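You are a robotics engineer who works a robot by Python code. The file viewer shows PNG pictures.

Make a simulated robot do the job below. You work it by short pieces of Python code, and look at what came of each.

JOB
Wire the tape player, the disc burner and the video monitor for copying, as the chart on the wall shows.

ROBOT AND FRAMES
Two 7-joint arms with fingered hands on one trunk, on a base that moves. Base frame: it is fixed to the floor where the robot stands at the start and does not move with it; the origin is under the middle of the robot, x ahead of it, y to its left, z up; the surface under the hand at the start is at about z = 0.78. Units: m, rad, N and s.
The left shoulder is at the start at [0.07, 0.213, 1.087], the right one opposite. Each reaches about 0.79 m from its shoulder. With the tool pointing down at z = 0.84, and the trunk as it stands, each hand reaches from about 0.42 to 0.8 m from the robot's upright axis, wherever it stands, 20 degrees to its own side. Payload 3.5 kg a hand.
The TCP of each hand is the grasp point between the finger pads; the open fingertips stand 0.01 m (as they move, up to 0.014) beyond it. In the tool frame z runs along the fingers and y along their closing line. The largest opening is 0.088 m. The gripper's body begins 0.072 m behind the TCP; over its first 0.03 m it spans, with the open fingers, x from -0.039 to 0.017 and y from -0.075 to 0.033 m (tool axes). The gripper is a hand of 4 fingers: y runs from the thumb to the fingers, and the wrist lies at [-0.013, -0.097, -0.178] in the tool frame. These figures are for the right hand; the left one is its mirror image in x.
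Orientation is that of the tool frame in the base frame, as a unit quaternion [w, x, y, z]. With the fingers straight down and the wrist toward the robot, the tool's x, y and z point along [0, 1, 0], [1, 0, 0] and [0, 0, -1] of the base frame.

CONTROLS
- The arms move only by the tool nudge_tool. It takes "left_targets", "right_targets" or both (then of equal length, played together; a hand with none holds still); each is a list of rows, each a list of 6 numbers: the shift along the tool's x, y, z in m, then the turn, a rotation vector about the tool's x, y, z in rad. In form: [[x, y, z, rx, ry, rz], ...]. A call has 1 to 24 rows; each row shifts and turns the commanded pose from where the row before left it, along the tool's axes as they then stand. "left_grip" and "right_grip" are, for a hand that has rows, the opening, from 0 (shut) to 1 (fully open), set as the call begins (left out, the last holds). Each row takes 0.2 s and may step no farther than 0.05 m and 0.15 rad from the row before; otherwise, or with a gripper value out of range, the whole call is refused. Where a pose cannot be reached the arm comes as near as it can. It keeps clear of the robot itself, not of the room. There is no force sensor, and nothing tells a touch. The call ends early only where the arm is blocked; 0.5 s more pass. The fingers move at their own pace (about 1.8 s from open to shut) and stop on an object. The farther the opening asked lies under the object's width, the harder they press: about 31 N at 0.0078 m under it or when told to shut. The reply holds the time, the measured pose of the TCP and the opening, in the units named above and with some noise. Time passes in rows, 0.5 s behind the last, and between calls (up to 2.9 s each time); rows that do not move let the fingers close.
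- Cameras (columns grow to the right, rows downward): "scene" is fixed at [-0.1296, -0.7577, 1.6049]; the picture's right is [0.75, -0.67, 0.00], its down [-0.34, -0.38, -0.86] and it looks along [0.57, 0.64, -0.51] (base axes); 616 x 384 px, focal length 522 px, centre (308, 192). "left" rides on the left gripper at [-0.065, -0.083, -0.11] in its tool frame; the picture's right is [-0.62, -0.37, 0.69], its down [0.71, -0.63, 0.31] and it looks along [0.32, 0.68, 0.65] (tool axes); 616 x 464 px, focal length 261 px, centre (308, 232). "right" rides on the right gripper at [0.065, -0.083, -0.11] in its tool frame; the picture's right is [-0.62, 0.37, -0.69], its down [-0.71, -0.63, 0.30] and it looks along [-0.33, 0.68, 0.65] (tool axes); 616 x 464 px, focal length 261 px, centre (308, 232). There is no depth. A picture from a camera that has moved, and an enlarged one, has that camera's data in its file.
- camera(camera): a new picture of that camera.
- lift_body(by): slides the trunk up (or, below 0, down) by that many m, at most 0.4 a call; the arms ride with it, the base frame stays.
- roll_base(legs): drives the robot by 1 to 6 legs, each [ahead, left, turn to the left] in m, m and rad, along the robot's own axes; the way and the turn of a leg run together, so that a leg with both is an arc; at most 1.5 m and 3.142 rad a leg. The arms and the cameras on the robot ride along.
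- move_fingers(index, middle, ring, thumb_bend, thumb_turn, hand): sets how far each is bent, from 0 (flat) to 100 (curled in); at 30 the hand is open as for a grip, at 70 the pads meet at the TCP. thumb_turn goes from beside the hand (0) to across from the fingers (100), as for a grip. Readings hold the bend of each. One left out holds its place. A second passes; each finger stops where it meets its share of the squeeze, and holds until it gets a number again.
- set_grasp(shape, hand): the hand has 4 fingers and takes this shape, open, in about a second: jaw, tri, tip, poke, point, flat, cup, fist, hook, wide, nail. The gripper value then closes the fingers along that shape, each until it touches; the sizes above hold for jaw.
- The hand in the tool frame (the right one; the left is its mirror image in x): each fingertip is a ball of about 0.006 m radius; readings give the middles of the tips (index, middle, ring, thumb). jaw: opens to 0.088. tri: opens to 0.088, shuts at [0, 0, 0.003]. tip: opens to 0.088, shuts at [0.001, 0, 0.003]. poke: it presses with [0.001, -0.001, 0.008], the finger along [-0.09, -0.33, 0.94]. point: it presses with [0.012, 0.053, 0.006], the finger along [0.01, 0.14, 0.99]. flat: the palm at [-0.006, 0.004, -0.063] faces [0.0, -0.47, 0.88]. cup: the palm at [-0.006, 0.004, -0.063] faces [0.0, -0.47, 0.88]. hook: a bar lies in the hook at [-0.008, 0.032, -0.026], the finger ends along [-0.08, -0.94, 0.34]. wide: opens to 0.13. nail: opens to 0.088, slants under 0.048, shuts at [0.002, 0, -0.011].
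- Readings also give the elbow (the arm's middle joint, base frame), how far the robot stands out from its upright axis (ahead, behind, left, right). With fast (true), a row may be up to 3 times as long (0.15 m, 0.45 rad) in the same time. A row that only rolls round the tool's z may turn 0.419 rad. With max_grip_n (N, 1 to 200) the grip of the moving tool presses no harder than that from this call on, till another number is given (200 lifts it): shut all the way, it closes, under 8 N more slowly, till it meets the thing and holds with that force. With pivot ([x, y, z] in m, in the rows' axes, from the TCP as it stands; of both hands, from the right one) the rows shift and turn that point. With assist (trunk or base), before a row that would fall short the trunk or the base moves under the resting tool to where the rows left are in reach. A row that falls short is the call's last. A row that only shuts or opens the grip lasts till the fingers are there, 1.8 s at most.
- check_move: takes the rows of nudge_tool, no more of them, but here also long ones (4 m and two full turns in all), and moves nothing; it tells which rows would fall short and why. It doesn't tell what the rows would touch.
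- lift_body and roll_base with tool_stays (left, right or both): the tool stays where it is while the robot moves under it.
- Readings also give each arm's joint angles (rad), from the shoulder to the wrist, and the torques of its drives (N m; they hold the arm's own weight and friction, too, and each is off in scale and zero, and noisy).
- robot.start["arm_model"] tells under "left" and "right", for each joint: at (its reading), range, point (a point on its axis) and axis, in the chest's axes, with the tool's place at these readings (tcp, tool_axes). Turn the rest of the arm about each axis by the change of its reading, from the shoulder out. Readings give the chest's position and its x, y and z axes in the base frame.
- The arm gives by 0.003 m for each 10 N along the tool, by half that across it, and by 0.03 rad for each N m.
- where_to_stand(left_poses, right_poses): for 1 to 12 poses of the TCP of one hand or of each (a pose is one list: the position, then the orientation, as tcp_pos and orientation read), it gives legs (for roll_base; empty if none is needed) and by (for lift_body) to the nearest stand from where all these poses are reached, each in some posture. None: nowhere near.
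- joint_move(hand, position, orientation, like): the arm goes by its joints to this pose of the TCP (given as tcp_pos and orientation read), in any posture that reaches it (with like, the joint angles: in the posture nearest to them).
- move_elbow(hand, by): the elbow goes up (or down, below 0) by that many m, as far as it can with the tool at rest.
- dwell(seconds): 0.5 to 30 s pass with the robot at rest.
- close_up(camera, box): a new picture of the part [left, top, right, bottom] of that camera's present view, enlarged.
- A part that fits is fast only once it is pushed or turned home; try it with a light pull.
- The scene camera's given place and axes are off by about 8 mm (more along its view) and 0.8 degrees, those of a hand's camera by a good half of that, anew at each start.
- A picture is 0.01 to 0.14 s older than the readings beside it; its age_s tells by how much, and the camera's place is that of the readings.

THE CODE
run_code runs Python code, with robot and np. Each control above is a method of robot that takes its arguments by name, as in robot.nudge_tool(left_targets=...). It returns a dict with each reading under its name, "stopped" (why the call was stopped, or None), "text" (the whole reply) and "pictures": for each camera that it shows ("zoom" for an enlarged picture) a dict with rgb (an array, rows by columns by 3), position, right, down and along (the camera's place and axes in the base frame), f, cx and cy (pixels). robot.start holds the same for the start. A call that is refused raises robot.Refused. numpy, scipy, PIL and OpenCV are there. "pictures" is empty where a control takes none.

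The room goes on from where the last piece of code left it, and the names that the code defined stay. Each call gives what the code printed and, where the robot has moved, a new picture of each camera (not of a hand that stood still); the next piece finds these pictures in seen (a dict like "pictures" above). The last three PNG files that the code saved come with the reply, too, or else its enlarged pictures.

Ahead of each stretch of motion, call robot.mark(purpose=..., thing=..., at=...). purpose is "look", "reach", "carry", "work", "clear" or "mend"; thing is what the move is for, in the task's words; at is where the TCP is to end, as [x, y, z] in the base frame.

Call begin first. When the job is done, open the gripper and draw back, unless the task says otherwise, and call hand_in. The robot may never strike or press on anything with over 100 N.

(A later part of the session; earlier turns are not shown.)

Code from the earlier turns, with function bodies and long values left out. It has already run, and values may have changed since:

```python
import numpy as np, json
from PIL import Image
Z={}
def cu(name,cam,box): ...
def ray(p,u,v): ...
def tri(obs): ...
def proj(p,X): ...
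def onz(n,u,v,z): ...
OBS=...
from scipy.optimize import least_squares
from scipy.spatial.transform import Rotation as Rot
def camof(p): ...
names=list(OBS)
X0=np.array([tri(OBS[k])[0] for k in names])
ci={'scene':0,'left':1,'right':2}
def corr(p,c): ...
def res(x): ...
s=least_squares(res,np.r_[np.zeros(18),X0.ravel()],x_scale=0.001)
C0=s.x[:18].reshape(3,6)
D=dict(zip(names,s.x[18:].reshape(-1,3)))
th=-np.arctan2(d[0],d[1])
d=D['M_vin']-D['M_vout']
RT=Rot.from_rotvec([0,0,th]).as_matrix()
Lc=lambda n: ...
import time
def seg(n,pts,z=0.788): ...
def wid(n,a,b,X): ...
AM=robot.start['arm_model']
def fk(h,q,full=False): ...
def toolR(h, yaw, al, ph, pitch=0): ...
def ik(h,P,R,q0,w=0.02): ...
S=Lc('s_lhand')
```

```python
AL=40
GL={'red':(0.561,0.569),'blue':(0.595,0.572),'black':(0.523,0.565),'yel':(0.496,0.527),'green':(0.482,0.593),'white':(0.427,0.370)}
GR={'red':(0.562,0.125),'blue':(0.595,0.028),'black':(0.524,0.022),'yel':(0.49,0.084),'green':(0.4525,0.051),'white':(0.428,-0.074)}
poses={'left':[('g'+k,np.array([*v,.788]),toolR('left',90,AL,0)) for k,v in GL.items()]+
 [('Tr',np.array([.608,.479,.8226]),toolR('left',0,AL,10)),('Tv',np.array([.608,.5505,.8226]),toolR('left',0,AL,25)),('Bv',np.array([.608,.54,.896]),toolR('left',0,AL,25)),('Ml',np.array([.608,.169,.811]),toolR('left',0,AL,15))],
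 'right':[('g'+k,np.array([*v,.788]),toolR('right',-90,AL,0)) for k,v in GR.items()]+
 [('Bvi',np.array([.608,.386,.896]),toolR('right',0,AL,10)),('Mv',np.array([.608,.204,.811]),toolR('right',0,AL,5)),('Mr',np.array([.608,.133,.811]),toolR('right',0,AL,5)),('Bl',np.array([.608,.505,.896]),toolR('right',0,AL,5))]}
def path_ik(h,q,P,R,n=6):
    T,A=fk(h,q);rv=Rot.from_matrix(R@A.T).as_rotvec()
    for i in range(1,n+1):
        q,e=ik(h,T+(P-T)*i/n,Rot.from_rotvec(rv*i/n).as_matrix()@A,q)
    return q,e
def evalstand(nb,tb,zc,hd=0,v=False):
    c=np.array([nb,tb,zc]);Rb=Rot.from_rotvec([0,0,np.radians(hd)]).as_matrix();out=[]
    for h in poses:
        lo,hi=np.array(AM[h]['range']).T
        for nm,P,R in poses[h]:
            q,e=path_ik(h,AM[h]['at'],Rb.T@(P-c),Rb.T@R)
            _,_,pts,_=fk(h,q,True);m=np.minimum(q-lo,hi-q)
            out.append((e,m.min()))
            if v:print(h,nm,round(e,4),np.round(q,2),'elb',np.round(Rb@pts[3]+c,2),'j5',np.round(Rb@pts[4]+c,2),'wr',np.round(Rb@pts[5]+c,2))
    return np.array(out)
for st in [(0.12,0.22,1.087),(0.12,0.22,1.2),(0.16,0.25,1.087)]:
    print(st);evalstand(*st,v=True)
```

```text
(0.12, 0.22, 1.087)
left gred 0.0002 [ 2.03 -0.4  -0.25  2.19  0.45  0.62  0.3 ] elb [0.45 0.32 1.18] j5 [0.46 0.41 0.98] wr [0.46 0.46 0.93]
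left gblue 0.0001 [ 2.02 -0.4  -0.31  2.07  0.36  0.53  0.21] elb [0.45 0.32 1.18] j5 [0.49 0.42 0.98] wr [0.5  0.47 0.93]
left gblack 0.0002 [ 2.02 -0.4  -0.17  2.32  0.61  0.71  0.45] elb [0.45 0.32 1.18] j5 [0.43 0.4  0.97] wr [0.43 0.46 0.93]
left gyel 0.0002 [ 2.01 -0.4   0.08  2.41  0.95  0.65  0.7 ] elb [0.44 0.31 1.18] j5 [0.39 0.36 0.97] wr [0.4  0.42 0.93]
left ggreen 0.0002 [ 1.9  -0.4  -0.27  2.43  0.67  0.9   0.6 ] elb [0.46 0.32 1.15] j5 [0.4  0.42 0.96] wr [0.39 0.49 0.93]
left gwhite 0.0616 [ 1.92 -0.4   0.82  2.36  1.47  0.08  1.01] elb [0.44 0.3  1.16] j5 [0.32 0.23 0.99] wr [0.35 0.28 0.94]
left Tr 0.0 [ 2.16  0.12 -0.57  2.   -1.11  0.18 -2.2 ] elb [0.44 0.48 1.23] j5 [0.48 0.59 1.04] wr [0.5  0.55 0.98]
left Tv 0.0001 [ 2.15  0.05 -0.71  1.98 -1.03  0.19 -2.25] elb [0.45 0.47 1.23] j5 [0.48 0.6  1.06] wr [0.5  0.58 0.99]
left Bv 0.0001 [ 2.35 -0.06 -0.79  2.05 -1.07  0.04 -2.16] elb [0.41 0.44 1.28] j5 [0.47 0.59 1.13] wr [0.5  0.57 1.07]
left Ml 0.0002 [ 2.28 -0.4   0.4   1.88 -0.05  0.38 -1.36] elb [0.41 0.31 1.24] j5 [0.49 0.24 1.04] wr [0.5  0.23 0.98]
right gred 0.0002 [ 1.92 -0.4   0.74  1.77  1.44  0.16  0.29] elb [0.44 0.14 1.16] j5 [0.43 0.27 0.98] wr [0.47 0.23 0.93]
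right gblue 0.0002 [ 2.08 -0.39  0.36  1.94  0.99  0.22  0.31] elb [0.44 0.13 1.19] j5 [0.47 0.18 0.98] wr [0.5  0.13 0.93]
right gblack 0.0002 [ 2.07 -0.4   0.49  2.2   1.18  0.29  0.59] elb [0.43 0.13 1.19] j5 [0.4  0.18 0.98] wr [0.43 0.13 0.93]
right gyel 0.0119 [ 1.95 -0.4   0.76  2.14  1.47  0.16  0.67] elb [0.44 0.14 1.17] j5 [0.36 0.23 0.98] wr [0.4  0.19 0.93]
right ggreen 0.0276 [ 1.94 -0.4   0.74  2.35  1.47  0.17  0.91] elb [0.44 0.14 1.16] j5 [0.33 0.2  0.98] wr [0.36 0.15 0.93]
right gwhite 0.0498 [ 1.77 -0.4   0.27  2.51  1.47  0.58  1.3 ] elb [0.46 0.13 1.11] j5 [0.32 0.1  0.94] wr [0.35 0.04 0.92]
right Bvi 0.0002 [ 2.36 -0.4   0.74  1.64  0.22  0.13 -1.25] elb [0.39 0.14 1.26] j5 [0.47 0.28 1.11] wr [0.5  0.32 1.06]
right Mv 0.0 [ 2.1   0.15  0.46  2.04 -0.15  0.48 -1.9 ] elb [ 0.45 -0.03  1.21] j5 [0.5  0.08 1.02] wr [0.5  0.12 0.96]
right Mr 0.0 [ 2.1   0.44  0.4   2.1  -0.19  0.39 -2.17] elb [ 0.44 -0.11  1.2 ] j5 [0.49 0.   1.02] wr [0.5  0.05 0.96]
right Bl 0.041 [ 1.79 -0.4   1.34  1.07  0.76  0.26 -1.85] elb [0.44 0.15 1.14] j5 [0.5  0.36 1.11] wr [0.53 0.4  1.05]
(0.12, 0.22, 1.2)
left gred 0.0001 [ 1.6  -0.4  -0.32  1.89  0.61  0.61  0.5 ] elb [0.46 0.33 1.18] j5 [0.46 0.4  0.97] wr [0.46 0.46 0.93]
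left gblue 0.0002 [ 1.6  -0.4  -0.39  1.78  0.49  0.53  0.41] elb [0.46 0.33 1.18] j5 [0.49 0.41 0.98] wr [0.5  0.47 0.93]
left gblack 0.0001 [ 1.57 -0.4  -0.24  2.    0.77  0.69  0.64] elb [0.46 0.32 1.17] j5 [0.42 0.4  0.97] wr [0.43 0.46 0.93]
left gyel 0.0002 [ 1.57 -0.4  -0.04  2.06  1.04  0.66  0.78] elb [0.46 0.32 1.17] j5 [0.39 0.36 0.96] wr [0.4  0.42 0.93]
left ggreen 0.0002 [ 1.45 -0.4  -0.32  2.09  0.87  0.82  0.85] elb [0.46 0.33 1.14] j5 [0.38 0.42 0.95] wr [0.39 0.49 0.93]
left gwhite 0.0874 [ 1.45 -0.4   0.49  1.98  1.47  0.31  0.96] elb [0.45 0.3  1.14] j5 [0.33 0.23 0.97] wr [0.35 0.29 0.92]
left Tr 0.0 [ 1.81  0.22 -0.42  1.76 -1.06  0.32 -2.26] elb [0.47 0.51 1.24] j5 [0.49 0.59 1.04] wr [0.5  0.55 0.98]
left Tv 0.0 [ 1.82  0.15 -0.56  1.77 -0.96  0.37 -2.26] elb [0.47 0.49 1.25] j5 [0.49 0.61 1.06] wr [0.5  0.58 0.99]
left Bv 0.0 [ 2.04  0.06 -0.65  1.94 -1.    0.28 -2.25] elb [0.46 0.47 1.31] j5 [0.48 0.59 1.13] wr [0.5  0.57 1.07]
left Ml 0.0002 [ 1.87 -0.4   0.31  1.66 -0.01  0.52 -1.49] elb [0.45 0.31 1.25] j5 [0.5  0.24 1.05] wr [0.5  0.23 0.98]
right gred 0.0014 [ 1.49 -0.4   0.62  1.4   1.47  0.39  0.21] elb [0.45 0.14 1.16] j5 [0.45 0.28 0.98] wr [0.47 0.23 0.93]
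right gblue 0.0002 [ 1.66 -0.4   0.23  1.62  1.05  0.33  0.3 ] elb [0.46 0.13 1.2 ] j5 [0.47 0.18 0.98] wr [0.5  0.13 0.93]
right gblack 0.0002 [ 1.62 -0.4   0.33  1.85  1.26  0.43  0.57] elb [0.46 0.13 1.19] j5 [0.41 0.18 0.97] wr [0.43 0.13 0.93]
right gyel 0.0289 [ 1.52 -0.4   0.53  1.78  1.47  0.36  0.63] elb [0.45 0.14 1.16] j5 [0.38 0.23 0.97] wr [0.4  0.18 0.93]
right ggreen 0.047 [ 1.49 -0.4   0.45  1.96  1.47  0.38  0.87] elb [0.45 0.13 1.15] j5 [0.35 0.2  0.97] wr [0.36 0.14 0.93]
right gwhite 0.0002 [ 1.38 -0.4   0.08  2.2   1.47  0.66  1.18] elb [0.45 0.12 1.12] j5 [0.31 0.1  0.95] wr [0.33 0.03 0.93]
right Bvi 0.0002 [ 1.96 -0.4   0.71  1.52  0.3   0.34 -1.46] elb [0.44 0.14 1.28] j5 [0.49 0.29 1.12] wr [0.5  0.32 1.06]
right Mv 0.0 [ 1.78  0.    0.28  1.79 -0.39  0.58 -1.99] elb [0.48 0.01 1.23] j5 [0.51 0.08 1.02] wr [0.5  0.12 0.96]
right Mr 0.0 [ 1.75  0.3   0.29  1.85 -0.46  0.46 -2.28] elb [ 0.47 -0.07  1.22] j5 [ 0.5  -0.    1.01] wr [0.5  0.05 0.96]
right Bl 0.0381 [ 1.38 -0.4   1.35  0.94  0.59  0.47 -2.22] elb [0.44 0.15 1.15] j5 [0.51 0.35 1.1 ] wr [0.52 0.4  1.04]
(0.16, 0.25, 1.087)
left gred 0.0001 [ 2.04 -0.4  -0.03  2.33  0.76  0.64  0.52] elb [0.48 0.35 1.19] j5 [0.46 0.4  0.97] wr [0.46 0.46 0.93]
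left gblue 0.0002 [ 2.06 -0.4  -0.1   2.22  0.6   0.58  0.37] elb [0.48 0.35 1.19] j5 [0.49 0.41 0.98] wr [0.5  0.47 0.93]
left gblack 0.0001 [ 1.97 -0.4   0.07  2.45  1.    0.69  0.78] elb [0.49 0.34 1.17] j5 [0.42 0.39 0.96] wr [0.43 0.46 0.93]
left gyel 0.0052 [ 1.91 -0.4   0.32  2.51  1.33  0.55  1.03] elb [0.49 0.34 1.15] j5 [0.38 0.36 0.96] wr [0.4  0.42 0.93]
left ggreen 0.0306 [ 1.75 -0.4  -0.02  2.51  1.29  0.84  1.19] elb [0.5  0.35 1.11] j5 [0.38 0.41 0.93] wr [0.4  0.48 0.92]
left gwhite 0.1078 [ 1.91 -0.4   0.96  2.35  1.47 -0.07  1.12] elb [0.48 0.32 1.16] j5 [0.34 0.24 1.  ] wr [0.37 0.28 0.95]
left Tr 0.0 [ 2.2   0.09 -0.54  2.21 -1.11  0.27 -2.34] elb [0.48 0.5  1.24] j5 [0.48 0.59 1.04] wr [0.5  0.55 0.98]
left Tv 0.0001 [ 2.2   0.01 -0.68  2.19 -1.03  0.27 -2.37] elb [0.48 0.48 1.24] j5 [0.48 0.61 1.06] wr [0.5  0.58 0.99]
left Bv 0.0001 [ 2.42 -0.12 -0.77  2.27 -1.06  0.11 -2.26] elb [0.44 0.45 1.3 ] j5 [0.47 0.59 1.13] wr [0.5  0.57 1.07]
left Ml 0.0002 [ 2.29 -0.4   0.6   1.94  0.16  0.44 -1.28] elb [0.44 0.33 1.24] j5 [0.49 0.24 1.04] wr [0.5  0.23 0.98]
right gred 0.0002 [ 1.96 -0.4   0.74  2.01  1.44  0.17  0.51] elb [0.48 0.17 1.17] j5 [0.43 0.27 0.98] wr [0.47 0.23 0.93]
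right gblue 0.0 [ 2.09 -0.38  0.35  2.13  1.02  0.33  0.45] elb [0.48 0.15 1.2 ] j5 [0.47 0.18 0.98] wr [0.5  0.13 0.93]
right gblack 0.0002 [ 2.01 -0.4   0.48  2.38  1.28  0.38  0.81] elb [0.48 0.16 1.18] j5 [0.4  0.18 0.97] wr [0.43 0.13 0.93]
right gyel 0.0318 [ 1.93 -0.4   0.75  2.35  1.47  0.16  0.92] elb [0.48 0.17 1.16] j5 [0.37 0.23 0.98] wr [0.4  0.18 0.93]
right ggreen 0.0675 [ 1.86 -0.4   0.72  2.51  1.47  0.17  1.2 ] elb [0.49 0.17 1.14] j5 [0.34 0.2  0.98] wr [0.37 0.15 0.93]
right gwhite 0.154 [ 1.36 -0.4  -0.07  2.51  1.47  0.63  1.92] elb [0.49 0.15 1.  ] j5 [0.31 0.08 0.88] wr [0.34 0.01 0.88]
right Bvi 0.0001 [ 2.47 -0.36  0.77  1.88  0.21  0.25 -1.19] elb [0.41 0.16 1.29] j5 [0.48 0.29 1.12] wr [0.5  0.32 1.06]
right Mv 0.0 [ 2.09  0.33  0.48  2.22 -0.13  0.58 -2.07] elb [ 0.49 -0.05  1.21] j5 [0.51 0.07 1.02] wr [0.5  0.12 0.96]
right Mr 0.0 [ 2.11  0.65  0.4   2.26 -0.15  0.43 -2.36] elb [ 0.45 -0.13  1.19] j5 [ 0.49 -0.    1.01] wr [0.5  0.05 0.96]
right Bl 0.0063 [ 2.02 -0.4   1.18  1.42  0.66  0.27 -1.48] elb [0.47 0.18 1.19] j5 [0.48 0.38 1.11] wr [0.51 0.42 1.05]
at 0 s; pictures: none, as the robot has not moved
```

```python
def rodb(a,th):
    K=np.array([[0,-a[2],a[1]],[a[2],0,-a[0]],[-a[1],a[0],0]])
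    return np.eye(3)+np.sin(th)[:,None,None]*K+(1-np.cos(th))[:,None,None]*(K@K)
def fkb(h,Q):
    m=AM[h];N=len(Q);R=np.tile(np.eye(3),(N,1,1));p=np.zeros((N,3));pts=np.zeros((N,7,3));axs=np.zeros((N,7,3))
    for i in range(7):
        a=np.array(m['axis'][i]);a=a/np.linalg.norm(a);c=np.array(m['point'][i])
        pts[:,i]=R@c+p;axs[:,i]=R@a
        R=R@rodb(a,Q[:,i]-m['at'][i]);p=pts[:,i]-R@c
    return R@np.array(m['tcp'])+p,R@np.array(m['tool_axes']).T,pts,axs
def ikb(h,P,R,Q,its=40,mg=0.0,center=0.0):
    lo,hi=np.array(AM[h]['range']).T;lo=lo+mg;hi=hi-mg;Q=np.clip(Q.copy(),lo,hi)
    for it in range(its):
        T,A,pts,axs=fkb(h,Q)
        e=np.c_[P-T,0.3*Rot.from_matrix(R@A.transpose(0,2,1)).as_rotvec()]
        J=np.concatenate([np.cross(axs,T[:,None]-pts),0.3*axs],2).transpose(0,2,1)
        def sol(J):return (J.transpose(0,2,1)@np.linalg.solve(J@J.transpose(0,2,1)+2e-4*np.eye(6),e[...,None]))[...,0]
        dq=sol(J);blk=((Q<=lo+1e-6)&(dq<0))|((Q>=hi-1e-6)&(dq>0))
        dq=sol(J*(~blk)[:,None,:])
        dq*=np.minimum(1,0.35/np.abs(dq).max(1).clip(1e-9))[:,None]
        Q=np.clip(Q+dq,lo,hi)
    return Q,np.linalg.norm(e,axis=1),pts
stands=np.array([(n,t,z,hd) for n in(-0.08,-0.04,0,0.04,0.08,0.12) for t in(0.08,0.12,0.16,0.2,0.24,0.28) for z in(1.0,1.087,1.18) for hd in(-10,0,10,20)])
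Rb=Rot.from_rotvec(np.c_[np.zeros((len(stands),2)),np.radians(stands[:,3])]).as_matrix()
OK={}
t0=time.time()
for h in poses:
    sg=1 if h=='left' else -1
    for nm,P,R in poses[h]:
        Pb=(Rb.transpose(0,2,1)@(P-stands[:,:3])[...,None])[...,0];Rr=Rb.transpose(0,2,1)@R
        seed=np.array([1.9,-0.2,-0.3*sg,1.7,0.5*sg,0.4,0.3*sg]) if nm[0]=='g' else np.array([1.9,0,-0.5*sg,1.6,-0.5*sg,0.3,-2*sg])
        if h=='right': seed=np.array([1.9,-0.2,0.4,1.7,1.0,0.3,0.3]) if nm[0]=='g' else np.array([2,0,.5,1.6,0,.3,-1.7])
        Q,e,pts=ikb(h,Pb,Rr,np.tile(seed,(len(stands),1)),mg=0.05)
        OK[h[0]+nm]=e<0.002
print(time.time()-t0)
keys=list(OK);M=np.array([OK[k] for k in keys]).T
for i in np.argsort(-M.sum(1))[:25]:print(stands[i],[k for k in keys if not OK[k][i]])
print({k:int(OK[k].sum()) for k in keys})
```

```text
5.3351240158081055
[ 0.     0.16   1.087 20.   ] []
[0.08 0.28 1.18 0.  ] ['lgwhite']
[ 0.08  0.24  1.18 10.  ] ['lgwhite']
[ 0.08  0.28  1.18 10.  ] ['lgwhite']
[-0.08  0.28  1.    0.  ] ['rBl']
[ 0.04  0.28  1.18 10.  ] ['lgwhite']
[-0.04  0.24  1.    0.  ] ['rBl']
[ 0.08  0.24  1.18 20.  ] ['lgwhite']
[-0.04  0.24  1.   10.  ] ['rBl']
[-0.04   0.24   1.087  0.   ] ['rBl']
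[-0.04  0.24  1.18  0.  ] ['rBl']
[-0.04  0.16  1.18 10.  ] ['rBl']
[-0.04  0.16  1.   10.  ] ['rBl']
[-0.04   0.16   1.087 10.   ] ['rBl']
[-0.04  0.2   1.   10.  ] ['rBl']
[-0.04   0.2    1.087 10.   ] ['rBl']
[ 0.04  0.24  1.18 10.  ] ['lgwhite']
[  0.04   0.28   1.   -10.  ] ['rBl']
[0.04  0.28  1.087 0.   ] ['lgwhite']
[ 0.04   0.28   1.087 10.   ] ['lgwhite']
[0.04 0.28 1.18 0.  ] ['lgwhite']
[ 0.     0.2    1.087 10.   ] ['rBl']
[0.  0.2 1.  0. ] ['rBl']
[0.   0.2  1.18 0.  ] ['rBl']
[ 0.     0.08   1.087 20.   ] ['rBl']
{'lgred': 423, 'lgblue': 404, 'lgblack': 428, 'lgyel': 413, 'lggreen': 414, 'lgwhite': 228, 'lTr': 396, 'lTv': 389, 'lBv': 400, 'lMl': 360, 'rgred': 273, 'rgblue': 383, 'rgblack': 362, 'rgyel': 264, 'rggreen': 235, 'rgwhite': 274, 'rBvi': 262, 'rMv': 414, 'rMr': 424, 'rBl': 111}
at 0 s; pictures: none, as the robot has not moved
```

```python
rng=np.random.default_rng(0)
def family(h,P,R,st,N=150):
    c=np.array(st[:3]);B=Rot.from_rotvec([0,0,np.radians(st[3])]).as_matrix()
    lo,hi=np.array(AM[h]['range']).T
    Q,e,pts=ikb(h,np.tile(B.T@(P-c),(N,1)),np.tile(B.T@R,(N,1,1)),rng.uniform(lo,hi,(N,7)),its=60,mg=0.02)
    k=e<1e-3;return Q[k],pts[k]@B.T+c
def showfam(st,sel=None):
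  for h in poses:
    for nm,P,R in poses[h]:
        if sel and h[0]+nm not in sel:continue
        Q,W=family(h,P,R,st)
        if not len(Q):print(h,nm,'none');continue
        lo,hi=np.array(AM[h]['range']).T;m=np.minimum(Q-lo,hi-Q).min(1)
        print(h,nm,len(Q))
        for lab,i in(('best',m.argmax()),('mint',W[:,3,1].argmin()),('maxt',W[:,3,1].argmax())):
            print('   ',lab,np.round(Q[i],2),'elb',np.round(W[i,3],2),'j5',np.round(W[i,4],2))
showfam((0.0,0.2,1.087,0),['lgred','lgwhite','lggreen','lTv','lTr','lBv','rgred','rgwhite','rgblue','rBvi','rMr'])
```

```text
left gred 75
    best [ 1.99  0.32  0.31  1.66  0.8   0.52 -0.51] elb [0.34 0.5  1.18] j5 [0.45 0.43 1.  ]
    mint [ 1.9  -0.38 -0.51  1.71  0.16  0.3   0.12] elb [0.34 0.32 1.15] j5 [0.44 0.42 0.98]
    maxt [ 1.13  0.84  1.91  1.58  1.22  1.17 -1.39] elb [0.27 0.61 1.  ] j5 [0.46 0.5  1.  ]
left ggreen 56
    best [ 2.08  0.44  0.24  1.99  0.85  0.74 -0.4 ] elb [0.32 0.53 1.2 ] j5 [0.39 0.46 1.  ]
    mint [ 1.94 -0.38 -0.51  2.02  0.17  0.57  0.14] elb [0.34 0.32 1.17] j5 [0.38 0.44 0.98]
    maxt [ 1.24  1.03  1.68  1.91  1.45  1.13 -0.96] elb [0.24 0.65 1.03] j5 [0.4 0.5 1. ]
left gwhite 30
    best [ 1.98 -0.28  0.62  2.04  1.35  0.28  0.44] elb [0.33 0.31 1.18] j5 [0.3  0.22 0.98]
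    mint [ 2.05 -0.38  0.54  2.06  1.21  0.23  0.47] elb [0.32 0.29 1.19] j5 [0.3  0.22 0.98]
    maxt [ 1.93 -0.22  0.68  2.03  1.45  0.32  0.42] elb [0.34 0.33 1.17] j5 [0.31 0.22 0.98]
left Tr 60
    best [ 2.08  0.42 -0.11  1.46 -0.63 -0.2  -2.06] elb [0.31 0.54 1.19] j5 [0.45 0.58 1.03]
    mint [ 0.87 -0.3  -2.2   1.5   0.2   1.81  0.79] elb [0.3  0.35 0.92] j5 [0.45 0.5  0.95]
    maxt [ 1.44  1.    1.56  1.45  0.69 -0.18 -2.94] elb [0.25 0.64 1.06] j5 [0.46 0.57 1.03]
left Tv 105
    best [ 2.12  0.39 -0.21  1.44 -0.49 -0.21 -2.18] elb [0.31 0.53 1.21] j5 [0.45 0.59 1.04]
    mint [ 0.81 -0.13 -2.31  1.46  0.36  1.76  0.87] elb [0.3  0.39 0.9 ] j5 [0.45 0.55 0.96]
    maxt [ 1.75  0.99  1.12  1.42  0.66 -0.16 -2.98] elb [0.25 0.64 1.11] j5 [0.46 0.59 1.05]
left Bv 96
    best [ 2.31  0.32 -0.27  1.51 -0.5  -0.31 -2.1 ] elb [0.29 0.51 1.26] j5 [0.45 0.58 1.11]
    mint [ 1.05 -0.17 -2.11  1.45  0.91  1.97  1.3 ] elb [0.33 0.39 0.95] j5 [0.46 0.56 1.01]
    maxt [ 1.82  1.    1.32  1.45  0.91 -0.16 -2.98] elb [0.25 0.64 1.13] j5 [0.46 0.58 1.13]
right gred 73
    best [ 0.95  0.13  1.9   1.38 -0.04  1.82 -2.47] elb [ 0.31 -0.02  0.92] j5 [0.43 0.17 0.92]
    mint [ 0.96  0.13  1.88  1.38 -0.1   1.82 -2.51] elb [ 0.32 -0.02  0.92] j5 [0.43 0.17 0.92]
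    maxt [ 1.75 -0.38  0.68  1.1   1.33  0.17 -0.28] elb [0.33 0.11 1.11] j5 [0.43 0.27 0.98]
right gblue 72
    best [ 0.9   0.33  2.07  1.44  0.09  1.68 -2.51] elb [ 0.3  -0.09  0.92] j5 [0.46 0.07 0.93]
    mint [ 0.9   0.34  2.02  1.44 -0.1   1.68 -2.64] elb [ 0.3  -0.09  0.92] j5 [0.45 0.08 0.92]
    maxt [ 1.91 -0.38  0.2   1.35  0.86  0.   -0.08] elb [0.33 0.1  1.15] j5 [0.45 0.17 0.98]
right gwhite 54
    best [ 2.01 -0.05  0.41  2.2   1.24  0.55  0.37] elb [0.35 0.01 1.19] j5 [0.32 0.09 0.98]
    mint [ 0.88  0.95  1.64  2.24 -0.42  1.86 -2.56] elb [ 0.22 -0.24  0.96] j5 [ 0.3  -0.03  0.92]
    maxt [ 2.09 -0.38  0.15  2.22  0.86  0.47  0.46] elb [0.32 0.1  1.2 ] j5 [0.32 0.09 0.98]
right Bvi 84
    best [ 1.6  -0.27  1.62  0.78  0.85  0.21 -2.48] elb [0.34 0.09 1.1 ] j5 [0.48 0.27 1.11]
    mint [ 1.6  -0.27  1.62  0.78  0.85  0.21 -2.48] elb [0.34 0.09 1.1 ] j5 [0.48 0.27 1.11]
    maxt [ 1.95 -0.38  0.8   0.95  0.37 -0.19 -1.69] elb [0.32 0.12 1.17] j5 [0.46 0.28 1.1 ]
right Mr 41
    best [ 1.89  0.38  0.66  1.57  0.01  0.06 -2.14] elb [ 0.34 -0.11  1.15] j5 [0.47 0.01 1.01]
    mint [ 1.37  0.61  1.58  1.53  0.61  0.18 -2.65] elb [ 0.32 -0.16  1.04] j5 [0.48 0.   1.01]
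    maxt [ 1.98 -0.38 -0.43  1.48 -0.89  0.35 -1.36] elb [0.33 0.08 1.18] j5 [0.48 0.02 1.03]
at 0 s; pictures: none, as the robot has not moved
```

```python
import cv2
th=np.radians(-15.0);RT=Rot.from_rotvec([0,0,th]).as_matrix()
LAST={}
def q2R(q):return Rot.from_quat([q[1],q[2],q[3],q[0]]).as_matrix()
def R2q(R):x=Rot.from_matrix(R).as_quat();return [float(x[3]),float(x[0]),float(x[1]),float(x[2])]
def upd(r):
    LAST.update({k:v for k,v in r.items() if k not in('pictures',)});return r
upd(robot.start)
def pose(h,r=None):
    r=r or LAST
    return RT.T@np.array(r[h+'_tcp_pos']),RT.T@q2R(r[h+'_orientation'])
def W(p):return [round(float(v),4) for v in RT@np.array(p)]
def brief(hs=('left','right')):
    print('t',LAST['clock'],'stopped',LAST['stopped'],'base',RT.T[:2,:2]@LAST['robot x, y, heading'][:2],round(np.degrees(LAST['robot x, y, heading'][2]-th),2),'out',LAST['stands out'],'chest z',LAST['chest position'][2])
    for h in hs:print(h,pose(h)[0],'gap',LAST[h+'_finger_gap'],'q',LAST[h+'_joint angles'],'elb',RT.T@LAST[h+'_elbow'],'\n   tips',LAST[h+'_fingertips'],LAST[h+'_bend'])
robot.mark(purpose="reach",thing="cable plugs",at=robot.start['left_tcp_pos'])
d=RT@np.array([0,0.2,0])-np.array([-0.001,0.003,0]);turn=th-0.002
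v=Rot.from_rotvec([0,0,-turn/2]).as_matrix()@d
r=upd(robot.roll_base(legs=[[float(v[0]),float(v[1]),float(turn)]],tool_stays='left'));print(r['text'])
upd(robot.set_grasp(shape='tip',hand='left'));upd(robot.set_grasp(shape='tip',hand='right'));brief()
```

```text
clock: 2.2
left_tcp_pos: [0.3999, 0.4078, 1.1172]
left_orientation: [-0.001, 0.708, 0.706, 0.0]
left_finger_gap: 0.0878
left_shape: jaw
left_bend: [30.0, 30.0, 30.0, 30.0, 97.0]
left_fingertips: [[-0.0045, 0.0493, 0.0024], [0.0093, 0.05, 0.0034], [0.0223, 0.0499, 0.0004], [-0.0002, -0.0498, 0.001]]
left_joint angles: [2.96, -0.297, -1.243, 2.143, -1.033, -0.527, -0.25]
left_joint torques: [5.02, -1.22, -1.52, -5.04, -0.16, 0.27, 0.05]
left_elbow: [0.1606, 0.2071, 1.3697]
right_tcp_pos: [0.4652, -0.0537, 1.1291]
right_orientation: [0.0, 0.739, 0.674, -0.001]
right_finger_gap: 0.0874
right_shape: jaw
right_bend: [30.0, 30.0, 30.0, 30.0, 97.0]
right_fingertips: [[0.0055, 0.0495, 0.0019], [-0.0086, 0.0503, 0.0024], [-0.0229, 0.0491, -0.0011], [0.0001, -0.05, 0.0005]]
right_joint angles: [2.957, 0.201, 0.785, 1.876, 0.796, -0.524, 0.019]
right_joint torques: [7.39, 1.41, 2.4, -4.8, 0.12, 0.47, 0.07]
right_elbow: [0.1319, -0.1984, 1.3714]
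trunk travel left (down, up): [-0.65, 0.19]
robot x, y, heading: [0.0144, 0.071, -0.099]
stands out: [0.526, 0.265, 0.427, 0.317]
chest position: [0.0157, 0.0675, 1.0866]
chest axes: [[0.9956, -0.0937, -0.0021], [0.0937, 0.9956, 0.0], [0.0021, -0.0002, 1.0]]
cut short: leg 1
t 4.0 stopped None base [-0.0045  0.0723] 9.33 out [0.517, 0.265, 0.428, 0.317] chest z 1.0866
left [0.2811 0.4979 1.1168] gap 0.0859 q [2.96, -0.295, -1.243, 2.143, -1.031, -0.529, -0.25] elb [0.0963 0.2411 1.3709] 
   tips [[-0.0002, 0.0478, 0.002], [0.0079, -0.0024, -0.039], [0.0216, -0.0052, -0.0464], [-0.0002, -0.0498, 0.001]] [31.0, 93.0, 95.0, 30.0, 97.0]
right [0.4629 0.0686 1.1282] gap 0.0862 q [2.957, 0.201, 0.785, 1.876, 0.796, -0.525, 0.019] elb [ 0.1788 -0.1575  1.3714] 
   tips [[0.0007, 0.048, 0.0018], [-0.0076, -0.002, -0.0349], [-0.021, -0.0068, -0.0435], [0.0001, -0.05, 0.0005]] [31.0, 90.0, 93.0, 33.0, 97.0]
at 4 s; pictures: scene, right
```

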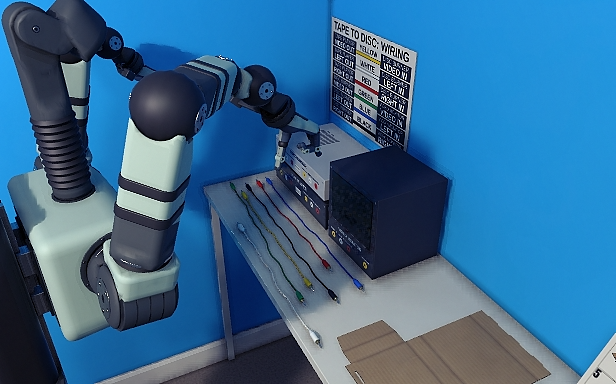

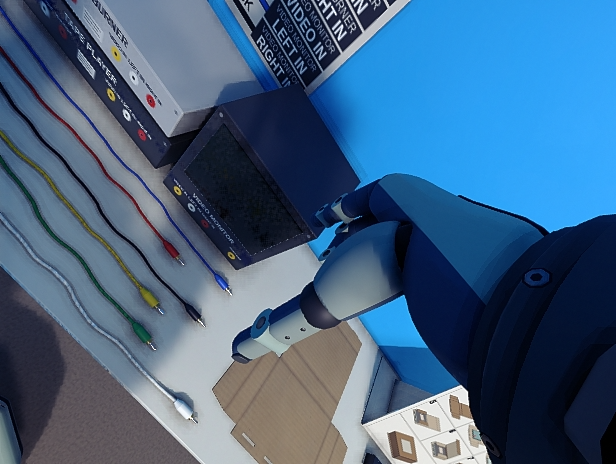

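```python
poses['left']=[p for p in poses['left'] if p[0] not in('Tv','Bv','Tr','Ml')]+[('Tr',np.array([.608,.479,.8226]),toolR('left',0,AL,15)),('Tl',np.array([.608,.5145,.8226]),toolR('left',0,AL,15)),('Tv',np.array([.608,.5505,.8226]),toolR('left',0,AL,32)),('Bv',np.array([.608,.54,.896]),toolR('left',0,AL,30)),('Bl',np.array([.608,.505,.896]),toolR('left',0,AL,20))]
def stand():
    c=RT.T@np.array(LAST['chest position']);x=RT.T@np.array(LAST['chest axes'][0]);return (*c,np.degrees(np.arctan2(x[1],x[0])))
print(stand());showfam(stand())
```

```text
(np.float64(-0.0026278447594908563), np.float64(0.06969465138674572), np.float64(1.0866), np.float64(9.629200329361627))
left gred 66
    best [ 1.87  0.49  0.46  1.32  0.55  0.44 -1.07] elb [0.27 0.46 1.14] j5 [0.44 0.45 1.  ]
    mint [ 0.95 -0.37 -2.21  1.3  -0.65  0.57  1.04] elb [0.28 0.25 0.94] j5 [0.44 0.4  0.96]
    maxt [ 1.18  0.83  1.82  1.3   0.66  0.88 -2.02] elb [0.2  0.52 1.01] j5 [0.42 0.49 0.98]
left gblue 75
    best [ 1.74  0.49  0.66  1.09  0.58  0.39 -1.25] elb [0.27 0.46 1.11] j5 [0.46 0.45 0.99]
    mint [ 1.16 -0.35 -1.91  1.09 -0.57  0.36  0.89] elb [0.3  0.26 0.98] j5 [0.47 0.41 0.97]
    maxt [ 1.27  0.71  1.71  1.08  0.62  0.78 -2.04] elb [0.23 0.5  1.02] j5 [0.45 0.48 0.98]
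left gblack 72
    best [ 1.96  0.52  0.35  1.53  0.53  0.54 -0.99] elb [0.25 0.47 1.16] j5 [0.4  0.44 1.  ]
    mint [ 0.78 -0.37 -2.38  1.51 -0.71  0.73  1.1 ] elb [0.25 0.24 0.9 ] j5 [0.41 0.39 0.95]
    maxt [ 1.27  0.95  1.65  1.5   0.74  0.9  -1.81] elb [0.18 0.54 1.03] j5 [0.39 0.48 0.99]
left gyel 59
    best [ 2.    0.5   0.39  1.71  0.66  0.65 -0.85] elb [0.25 0.46 1.17] j5 [0.39 0.41 1.  ]
    mint [ 1.88 -0.38 -0.6   1.75  0.    0.45 -0.02] elb [0.31 0.24 1.15] j5 [0.39 0.38 0.99]
    maxt [ 1.3   0.95  1.6   1.68  0.91  1.   -1.58] elb [0.18 0.54 1.04] j5 [0.38 0.45 1.  ]
left ggreen 86
    best [ 1.85  0.94  0.75  1.65  0.59  0.72 -1.43] elb [0.18 0.54 1.12] j5 [0.36 0.49 1.  ]
    mint [ 0.79 -0.38 -2.25  1.64 -0.67  0.83  0.97] elb [0.25 0.24 0.9 ] j5 [0.38 0.42 0.95]
    maxt [ 1.27  1.11  1.61  1.64  0.68  0.87 -1.83] elb [0.14 0.56 1.04] j5 [0.35 0.51 0.99]
left gwhite 67
    best [ 2.   -0.05  0.49  2.06  1.17  0.59  0.09] elb [0.31 0.31 1.19] j5 [0.33 0.22 0.99]
    mint [ 2.11 -0.38  0.21  2.09  0.81  0.47  0.24] elb [0.29 0.22 1.2 ] j5 [0.32 0.21 0.98]
    maxt [ 0.95  0.79  1.59  2.1  -0.59  1.76 -2.81] elb [0.18 0.51 0.95] j5 [0.28 0.32 0.91]
left Tr 89
    best [ 1.84  0.47  0.1   0.93 -0.59 -0.59 -2.1 ] elb [0.27 0.46 1.13] j5 [0.44 0.55 1.02]
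    mint [ 1.03 -0.07 -2.33  1.01 -0.09  1.67  0.48] elb [0.29 0.34 0.95] j5 [0.46 0.48 0.98]
    maxt [ 1.67  0.7   1.04  0.96  0.47 -0.61 -2.98] elb [0.24 0.5  1.1 ] j5 [0.45 0.52 1.04]
left Tl 99
    best [ 1.75  0.55  0.28  0.78 -0.48 -0.75 -2.22] elb [0.26 0.48 1.11] j5 [0.43 0.57 1.01]
    mint [ 1.14  0.05 -2.34  0.78 -0.48  1.6   0.1 ] elb [0.29 0.37 0.98] j5 [0.47 0.51 1.  ]
    maxt [ 1.69  0.67  0.87  0.82  0.3  -0.77 -2.89] elb [0.24 0.5  1.1 ] j5 [0.45 0.55 1.03]
left Tv 104
    best [ 1.84  0.38 -0.17  0.84 -0.6  -0.51 -2.12] elb [0.28 0.45 1.13] j5 [0.44 0.56 1.03]
    mint [ 1.01  0.06 -2.52  0.93 -0.15  1.53  0.35] elb [0.28 0.37 0.95] j5 [0.46 0.5  0.98]
    maxt [ 1.64  0.66  1.15  0.78  0.74 -0.46  2.94] elb [0.25 0.49 1.09] j5 [0.46 0.54 1.05]
left Bv 109
    best [ 2.04  0.39 -0.13  0.95 -0.54 -0.62 -2.14] elb [0.26 0.45 1.18] j5 [0.44 0.55 1.1 ]
    mint [ 1.09  0.07 -2.52  1.02  0.13  1.7   0.67] elb [0.29 0.37 0.97] j5 [0.45 0.51 1.04]
    maxt [ 1.81  0.67  1.13  0.83  0.86 -0.52  2.98] elb [0.24 0.49 1.13] j5 [0.46 0.53 1.12]
left Bl 82
    best [ 2.02  0.44 -0.03  0.96 -0.6  -0.67 -2.05] elb [0.26 0.46 1.18] j5 [0.44 0.56 1.09]
    mint [ 1.12 -0.   -2.45  1.04 -0.08  1.77  0.55] elb [0.3  0.35 0.98] j5 [0.46 0.49 1.04]
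    maxt [ 1.88  0.69  0.92  0.96  0.57 -0.67 -2.98] elb [0.23 0.5  1.15] j5 [0.45 0.53 1.11]
right gred 44
    best [ 1.   -0.08  1.92  1.08 -0.01  1.87 -2.34] elb [ 0.34 -0.04  0.94] j5 [0.44 0.16 0.93]
    mint [ 1.   -0.08  1.92  1.08 -0.02  1.87 -2.35] elb [ 0.34 -0.04  0.94] j5 [0.44 0.16 0.93]
    maxt [ 1.3  -0.38  1.93  0.37  1.41  1.43 -1.03] elb [0.33 0.05 1.03] j5 [0.49 0.2  1.  ]
right gblue 81
    best [ 0.94  0.2   2.03  1.32  0.08  1.82 -2.37] elb [ 0.35 -0.12  0.92] j5 [0.47 0.07 0.93]
    mint [ 0.96  0.21  1.97  1.32 -0.09  1.82 -2.5 ] elb [ 0.35 -0.12  0.93] j5 [0.46 0.07 0.92]
    maxt [ 1.78 -0.38  0.4   1.09  1.18 -0.07 -0.17] elb [0.35 0.03 1.12] j5 [0.45 0.17 0.97]
right gblack 34
    best [ 1.86 -0.31  0.62  1.46  1.35  0.08  0.06] elb [0.35 0.02 1.14] j5 [0.39 0.17 0.98]
    mint [ 1.81 -0.25  0.72  1.43  1.45  0.17  0.02] elb [0.36 0.01 1.13] j5 [0.39 0.17 0.98]
    maxt [ 1.91 -0.38  0.52  1.49  1.25 -0.    0.11] elb [0.34 0.04 1.15] j5 [0.38 0.16 0.98]
right gyel none
right ggreen none
right gwhite 38
    best [ 2.   -0.26  0.56  2.13  1.32  0.2   0.59] elb [0.35 0.01 1.18] j5 [0.3  0.08 0.98]
    mint [ 1.94 -0.18  0.63  2.12  1.45  0.24  0.57] elb [ 0.36 -0.01  1.17] j5 [0.3  0.08 0.98]
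    maxt [ 2.07 -0.38  0.46  2.15  1.16  0.16  0.62] elb [0.32 0.03 1.19] j5 [0.3  0.08 0.98]
right Bvi none
right Mv 38
    best [ 1.48  0.26  1.42  1.34  0.57  0.35 -2.33] elb [ 0.39 -0.13  1.06] j5 [0.49 0.07 1.01]
    mint [ 1.34  0.27  1.66  1.32  0.67  0.44 -2.51] elb [ 0.39 -0.13  1.02] j5 [0.49 0.06 1.01]
    maxt [ 2.03 -0.38  0.06  1.37 -0.29  0.21 -1.19] elb [0.34 0.02 1.18] j5 [0.48 0.09 1.02]
right Mr 48
    best [ 1.7   0.42  1.06  1.55  0.36  0.27 -2.17] elb [ 0.39 -0.18  1.11] j5 [0.48 0.   1.02]
    mint [ 1.29  0.5   1.71  1.52  0.68  0.42 -2.55] elb [ 0.38 -0.2   1.02] j5 [ 0.49 -0.01  1.01]
    maxt [ 2.07 -0.38 -0.17  1.53 -0.54  0.34 -1.22] elb [0.33 0.02 1.19] j5 [0.48 0.02 1.03]
right Bl none
at 4 s; pictures: none, as the robot has not moved
```

```python
rs=[robot.camera(camera='left') for i in range(6)]
print(rs[0].keys());print(rs[0]['text'])
for r in rs:p=r['pictures']['left'];print(p['position'],p['along'],p['right'],p.get('age_s'))
r=robot.check_move(left_targets=[[0,0,0.05,0,0,0]]);print(r)
```

```text
dict_keys(['stopped', 'text', 'taken', 'pictures'])
taken
[0.3177 0.3445 1.2272] [ 0.684   0.3224 -0.6543] [-0.371  -0.6185 -0.6927] 0.034
[0.3177 0.3445 1.2272] [ 0.684   0.3224 -0.6543] [-0.371  -0.6185 -0.6927] 0.034
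[0.3177 0.3445 1.2272] [ 0.684   0.3224 -0.6543] [-0.371  -0.6185 -0.6927] 0.034
[0.3177 0.3445 1.2272] [ 0.684   0.3224 -0.6543] [-0.371  -0.6185 -0.6927] 0.034
[0.3177 0.3445 1.2272] [ 0.684   0.3224 -0.6543] [-0.371  -0.6185 -0.6927] 0.034
[0.3177 0.3445 1.2272] [ 0.684   0.3224 -0.6543] [-0.371  -0.6185 -0.6927] 0.034
{'stopped': None, 'text': 'every row is in reach\nleft fingertips at the last pose, as now bent (base frame): [[0.447, 0.408, 1.066], [0.396, 0.416, 1.107], [0.393, 0.429, 1.114], [0.349, 0.408, 1.067]]', 'every row is in reach': '', 'left fingertips at the last pose, as now bent (base frame)': [[0.447, 0.408, 1.066], [0.396, 0.416, 1.107], [0.393, 0.429, 1.114], [0.349, 0.408, 1.067]], 'pictures': {}}
at 4 s; pictures: scene
```

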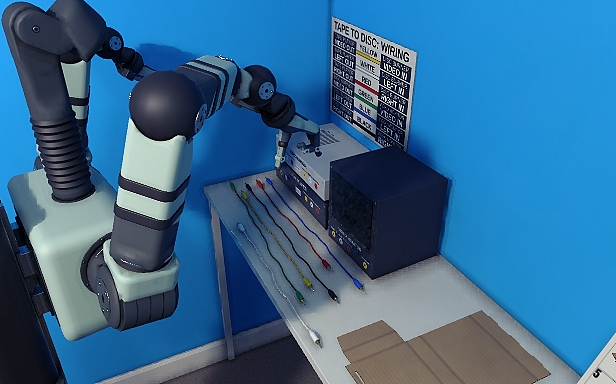

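```python
from scipy import ndimage as ndi
JK={k:RT.T@D[k] for k in D if k[:2] in('T_','B_','M_')}
JK['B_lout']=np.array([0.6277,0.5048,0.8963]);JK['B_rout']=np.array([0.6277,0.4692,0.8963])
CC={'scene':C0[0].copy(),'left':C0[1].copy(),'right':C0[2].copy()}
def tab(p):
    q=dict(p)
    for k in('position','right','down','along'):q[k]=RT.T@np.array(p[k])
    return q
def cal(p,cam):return corr(tab(p),CC[cam])
def projN(p,X):
    d=np.asarray(X)-p['position'];z=d@p['along']
    return np.stack([p['cx']+p['f']*(d@p['right'])/z,p['cy']+p['f']*(d@p['down'])/z],-1)
def full(cam):return robot.camera(camera=cam)['pictures'][cam]
def zoom_at(cam,P,X,mag=6):
    u,v=projN(cal(P,cam),X);H,Wd=P['rgb'].shape[:2];w,h=Wd/mag/2,H/mag/2
    u=np.clip(u,w,Wd-w);v=np.clip(v,h,H-h)
    return robot.close_up(camera=cam,box=[int(u-w),int(v-h),int(u+w),int(v+h)])['pictures']['zoom']
PO=0.5  # pixel centre offset
def rectify(p,img,O,e1,e2,half,res):
    g=np.arange(-half,half+res/2,res);A,B=np.meshgrid(g,g)
    uv=projN(p,O+A[...,None]*e1+B[...,None]*e2)-PO
    return cv2.remap(img,uv[...,0].astype('f4'),uv[...,1].astype('f4'),cv2.INTER_LINEAR),g
E1=np.array([0,-1.,0]);E2=np.array([0,0,-1.])
RR=0.0085
def findjack(z,cam,X,search=0.006):
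    p=cal(z,cam);res=1e-4
    I,g=rectify(p,z['rgb'],X,E1,E2,0.018,res);F=cv2.GaussianBlur(I.astype('f4'),(0,0),1.5)
    gx=cv2.Sobel(F,cv2.CV_32F,1,0);gy=cv2.Sobel(F,cv2.CV_32F,0,1);G=np.sqrt((gx**2+gy**2).sum(2));G=np.minimum(G,80)
    best=None;c=len(g)//2;s=int(search/res)
    for R in np.arange(RR*0.9,RR*1.1,2e-4):
        k=np.zeros((221,221),'f4');cv2.circle(k,(110,110),int(round(R/res)),1,2);k/=k.sum()
        S=cv2.filter2D(G,-1,k)[c-s:c+s+1,c-s:c+s+1];i=np.unravel_index(S.argmax(),S.shape)
        if best is None or S.max()>best[0]:best=(S.max(),i[1]+c-s,i[0]+c-s,R/res)
    _,x,y,R=best;G=np.sqrt((gx**2+gy**2).sum(2));an=np.linspace(0,2*np.pi,120,endpoint=False)
    for w in(8,5):
        rr=R+np.arange(-w,w+.01,.25);S=ndi.map_coordinates(G,[y+np.sin(an)[:,None]*rr,x+np.cos(an)[:,None]*rr],order=1)
        Wt=np.clip(S-0.6*S.max(1,keepdims=True),0,None);re=(Wt*rr).sum(1)/Wt.sum(1).clip(1e-6)
        px=x+np.cos(an)*re;py=y+np.sin(an)*re
        f=least_squares(lambda a:np.hypot(px-a[0],py-a[1])-a[2],[x,y,R],loss='cauchy',f_scale=0.7);x,y,R=f.x
    good=(np.abs(f.fun)<1.5).mean()
    Xc=X+(x-c)*res*E1+(y-c)*res*E2
    vis=I.copy();cv2.circle(vis,(int(x*16),int(y*16)),int(R*16),(0,255,0),1,cv2.LINE_AA,4);cv2.drawMarker(vis,(int(round(x)),int(round(y))),(255,0,255),0,12)
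    return dict(uv=projN(p,Xc),X=Xc,R=R*res,good=good,vis=vis)
VIEWS=[]
def survey(cam,keys=None,save=True,search=0.006):
    P=full(cam);p=cal(P,cam);H,Wd=P['rgb'].shape[:2];ob={};vs=[]
    for k in keys or JK:
        X=JK[k];d=X-p['position']
        if d@p['along']<0.05:continue
        u,v=projN(p,X);rp=p['f']*0.011/(d@p['along'])
        if not(rp<u<Wd-rp and rp<v<H-rp):continue
        z=zoom_at(cam,P,X,min(6,H/(rp*3.5)));j=findjack(z,cam,X,search)
        ok=j['good']>0.6
        print(k,np.round((j['X']-X)*1000,2),'R',round(j['R']*1000,2),'good',round(j['good'],2),'' if ok else 'BAD')
        vs.append(cv2.putText(cv2.resize(j['vis'],(200,200),interpolation=cv2.INTER_AREA),k,(4,14),0,.5,(0,255,0) if ok else(255,0,0)))
        if ok:ob[k]=((j['uv']-[z['cx'],z['cy']])/z['f'],j['R']/np.linalg.norm(j['X']-p['position']))
    V=dict(cam=cam,P={k:v for k,v in P.items() if k!='rgb'},ob=ob,t=LAST['clock'],pose=pose(cam) if cam!='scene' else None);VIEWS.append(V)
    if vs and save:
        while len(vs)%5:vs.append(np.zeros_like(vs[0]))
        Image.fromarray(np.vstack([np.hstack(vs[i:i+5]) for i in range(0,len(vs),5)])).save(f'jk_{cam}.png')
    return V
survey('left');survey('right');survey('scene');
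```

```text
B_vin [0.   3.02 2.56] R 8.35 good 0.98 
B_lin [0.   3.   2.35] R 8.46 good 1.0 
B_rin [0.   3.05 2.35] R 8.39 good 0.99 
T_vin [0.   2.71 2.82] R 8.52 good 1.0 
T_lin [0.   3.11 2.89] R 8.5 good 1.0 
T_rin [0.   3.08 2.75] R 8.55 good 1.0 
T_rout [0.   2.57 2.98] R 8.53 good 1.0 
T_lout [0.   2.69 3.14] R 8.52 good 1.0 
T_vout [0.   2.45 2.83] R 8.56 good 1.0 
B_vout [0.   2.35 2.6 ] R 8.36 good 1.0 
M_vin [0.   3.39 2.58] R 8.38 good 0.63 
B_lout [0.   1.94 2.84] R 8.49 good 0.98 
B_rout [0.   2.01 2.81] R 8.37 good 0.97 
B_vin [ 0.   -3.32  5.02] R 8.32 good 0.97 
B_lin [ 0.   -2.81  4.72] R 8.35 good 0.98 
B_rin [ 0.   -2.33  4.67] R 8.34 good 0.94 
T_vin [ 0.   -3.04  5.68] R 8.36 good 0.99 
T_lin [ 0.   -2.53  5.8 ] R 8.33 good 1.0 
T_rin [ 0.   -2.13  5.64] R 8.4 good 0.95 
T_rout [ 0.   -4.33  5.91] R 8.31 good 0.99 
T_lout [ 0.   -4.74  6.22] R 8.33 good 0.95 
M_vin [ 0.   -1.11  5.65] R 8.37 good 0.48 BAD
M_lin [ 0.   -0.51  5.41] R 8.26 good 0.48 BAD
M_rin [ 0.   -0.45  5.35] R 8.34 good 0.48 BAD
M_vout [0.   0.58 5.26] R 8.42 good 0.54 BAD
B_vin [ 0.   -1.01  0.08] R 8.43 good 1.0 
B_lin [ 0.   -0.75 -0.12] R 8.46 good 0.86 
B_rin [ 0.   -0.61 -0.06] R 8.44 good 0.85 
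T_vin [ 0.   -0.02 -0.27] R 8.45 good 0.82 
T_lin [ 0.   -0.21 -0.09] R 8.44 good 0.84 
T_rin [ 0.   -0.2  -0.14] R 8.47 good 0.82 
T_rout [ 0.   -1.87  6.33] R 9.31 good 0.46 BAD
T_lout [ 0.   -0.34 -0.24] R 8.42 good 0.78 
T_vout [ 0.    0.14 -0.71] R 8.43 good 0.73 
B_vout [0.   3.6  5.89] R 9.3 good 0.47 BAD
M_vin [ 0.   -0.31 -0.1 ] R 8.68 good 0.39 BAD
M_lin [ 0.   -0.2  -0.05] R 8.64 good 0.42 BAD
M_rin [0.   1.45 6.  ] R 8.47 good 0.46 BAD
M_vout [ 0.   -0.24  0.05] R 8.64 good 0.39 BAD
B_lout [ 0.   -2.56  0.34] R 8.53 good 0.74 
B_rout [ 0.   -2.68  0.31] R 8.55 good 0.86
at 4 s; pictures: jk_left.png, jk_right.png, jk_scene.png
```

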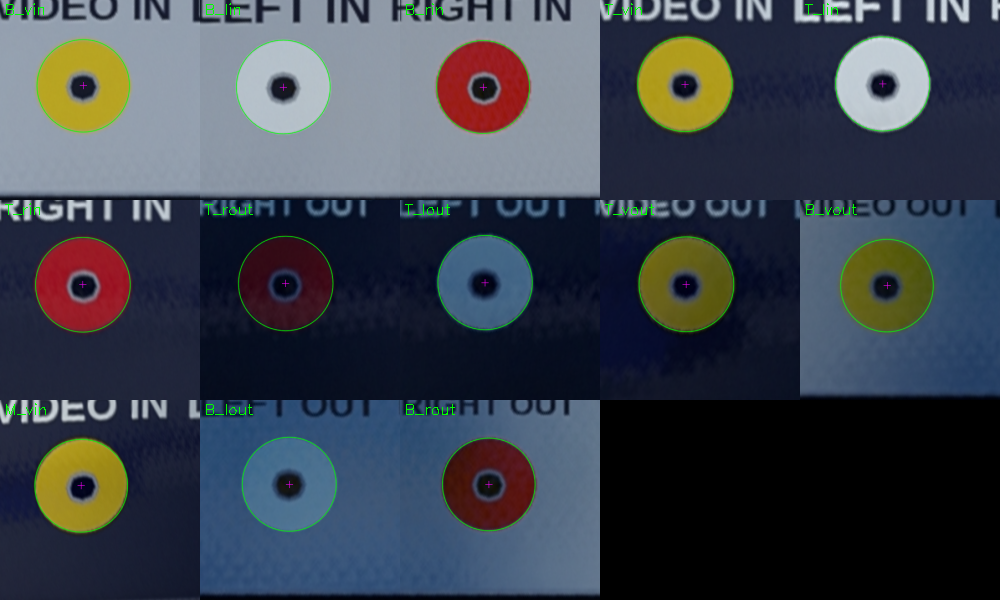

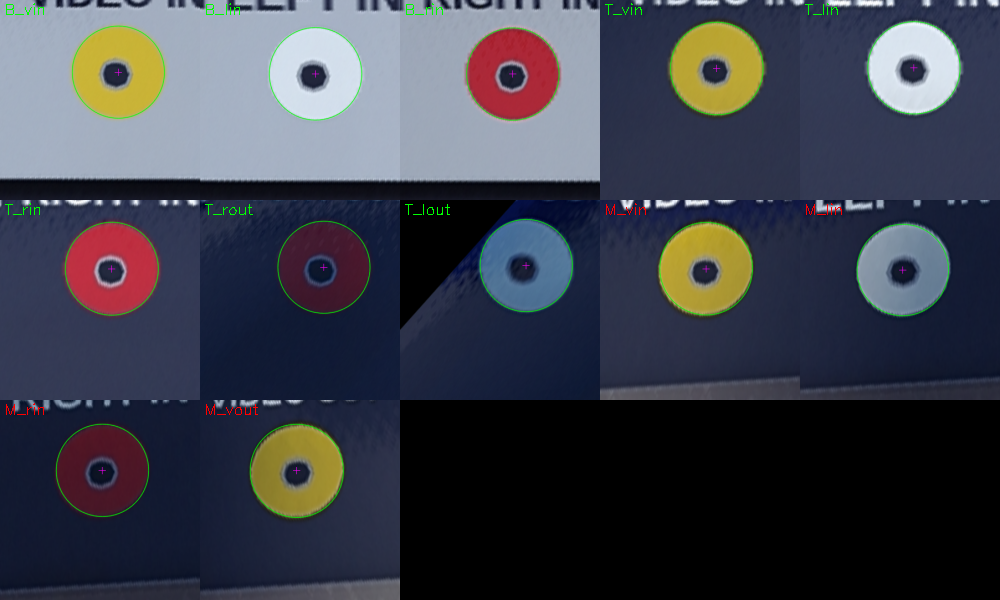

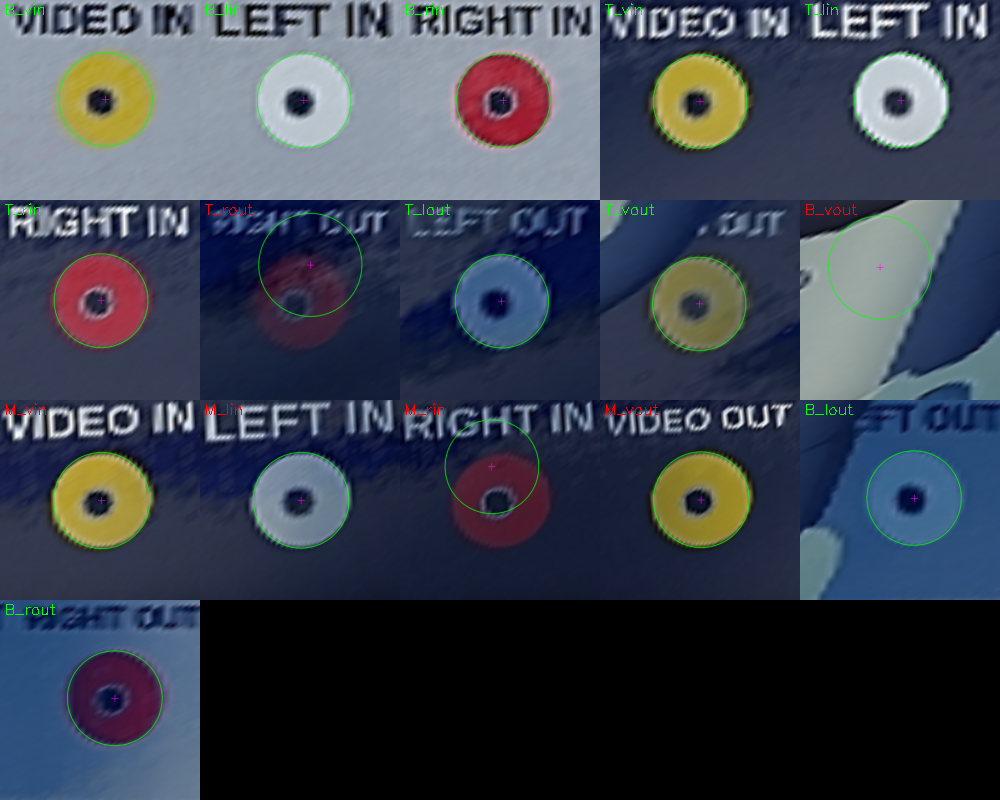

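```python
from scipy.spatial.transform import Slerp
from scipy.interpolate import PchipInterpolator
CMD={h:pose(h) for h in('left','right')}
LOG=[]
def dense(P0,R0,wps,N=400):
    Ps=[P0]+[np.array(w[0],float) for w in wps];Rs=[R0]+[w[1] for w in wps]
    seg=[max(np.linalg.norm(Ps[i+1]-Ps[i])/0.05,Rot.from_matrix(Rs[i+1]@Rs[i].T).magnitude()/0.15,1e-3) for i in range(len(wps))]
    s=np.r_[0,np.cumsum(seg)];ss=np.linspace(0,s[-1],N)
    P=PchipInterpolator(s,np.array(Ps))(ss) if len(wps)>1 else Ps[0]+(ss/s[-1])[:,None]*(Ps[1]-Ps[0])
    return P,Slerp(s,Rot.from_matrix(np.array(Rs)))(np.clip(ss,0,s[-1]))
def plan(h,wps,step=0.035,rstep=0.125,n=None,ease=True):
    P0,R0=CMD[h];P,R=dense(P0,R0,wps)
    c=np.r_[0,np.cumsum(np.maximum(np.linalg.norm(np.diff(P,axis=0),axis=1)/step,(R[1:]*R[:-1].inv()).magnitude()/rstep))]
    if n is None:n=max(1,int(np.ceil(c[-1]+(1.0 if ease and c[-1]>1.5 else 0))))
    w=np.ones(n)
    if ease and n>=3:w[0]=0.6;w[-1]=0.4
    u=np.cumsum(w)/w.sum()*c[-1];idx=np.interp(u,c,np.arange(len(c)));sl=Slerp(np.arange(len(c)),R)
    rows=[];out=[];p,r=P0,R0
    for i in idx:
        i=min(i,len(c)-1);pn=np.array([np.interp(i,np.arange(len(c)),P[:,k]) for k in range(3)]);rn=sl(i).as_matrix()
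        rows.append([float(x) for x in np.r_[r.T@(pn-p),Rot.from_matrix(r.T@rn).as_rotvec()]]);p,r=pn,rn;out.append((p,r))
    return rows,out
def err(h):
    p,R=pose(h);return (p-CMD[h][0])*1000,Rot.from_matrix(R@CMD[h][1].T).as_rotvec()*1000
def go(h,wps,grip=None,check=True,pad=0,**kw):
    ex={k:kw.pop(k) for k in('max_grip_n','assist') if k in kw}
    rows,out=plan(h,wps,**kw);rows+= [[0.]*6]*pad
    if check:
        c=robot.check_move(**{h+'_targets':rows})
        if 'every row is in reach' not in c['text']:print('NOT MOVED:',c['text']);return None
    a={h+'_targets':rows,**ex}
    if grip is not None:a[h+'_grip']=float(grip)
    r=upd(robot.nudge_tool(**a));CMD[h]=out[-1];e=err(h);LOG.append((h,CMD[h],pose(h)))
    print(len(rows),'rows; off mm',np.round(e[0],1),'mrad',np.round(e[1],1),'stopped',r['stopped'],'|',[l for l in r['text'].split('\n') if ':' not in l or 'short' in l])
    return r
Rb=toolR('left',90,20,-15)
tgt=np.array([0.555,0.565,0.875])
robot.mark(purpose="reach",thing="blue cable's left plug",at=W(tgt))
r=go('left',[(tgt,Rb)],grip=0.24);brief(['left'])
if r:survey('left',search=0.008)
```

```text
12 rows; off mm [-1.5  0.5  1.3] mrad [ 1.6 -2.   4.8] stopped None | []
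t 7.6 stopped None base [-0.0045  0.0723] 9.33 out [0.663, 0.265, 0.42, 0.317] chest z 1.0874
left [0.5535 0.5655 0.8763] gap 0.0211 q [2.049, -0.094, -0.757, 1.578, -0.548, 0.469, -0.136] elb [0.2972 0.3277 1.2065] 
   tips [[0.0005, 0.0152, 0.0034], [0.0079, -0.0024, -0.039], [0.0216, -0.0052, -0.0464], [-0.0004, -0.0164, 0.0019]] [60.0, 93.0, 95.0, 60.0, 100.0]
T_rout [ 0.    1.96 -1.1 ] R 8.48 good 1.0 
T_lout [ 0.    2.14 -1.08] R 8.48 good 0.99 
T_vout [ 0.    1.91 -1.31] R 8.5 good 1.0 
B_vout [ 0.    2.01 -1.5 ] R 8.45 good 1.0 
B_lout [ 0.    1.61 -1.36] R 8.5 good 1.0 
B_rout [ 0.    1.7  -1.29] R 8.47 good 1.0
at 8 s; pictures: scene, left, jk_left.png
```

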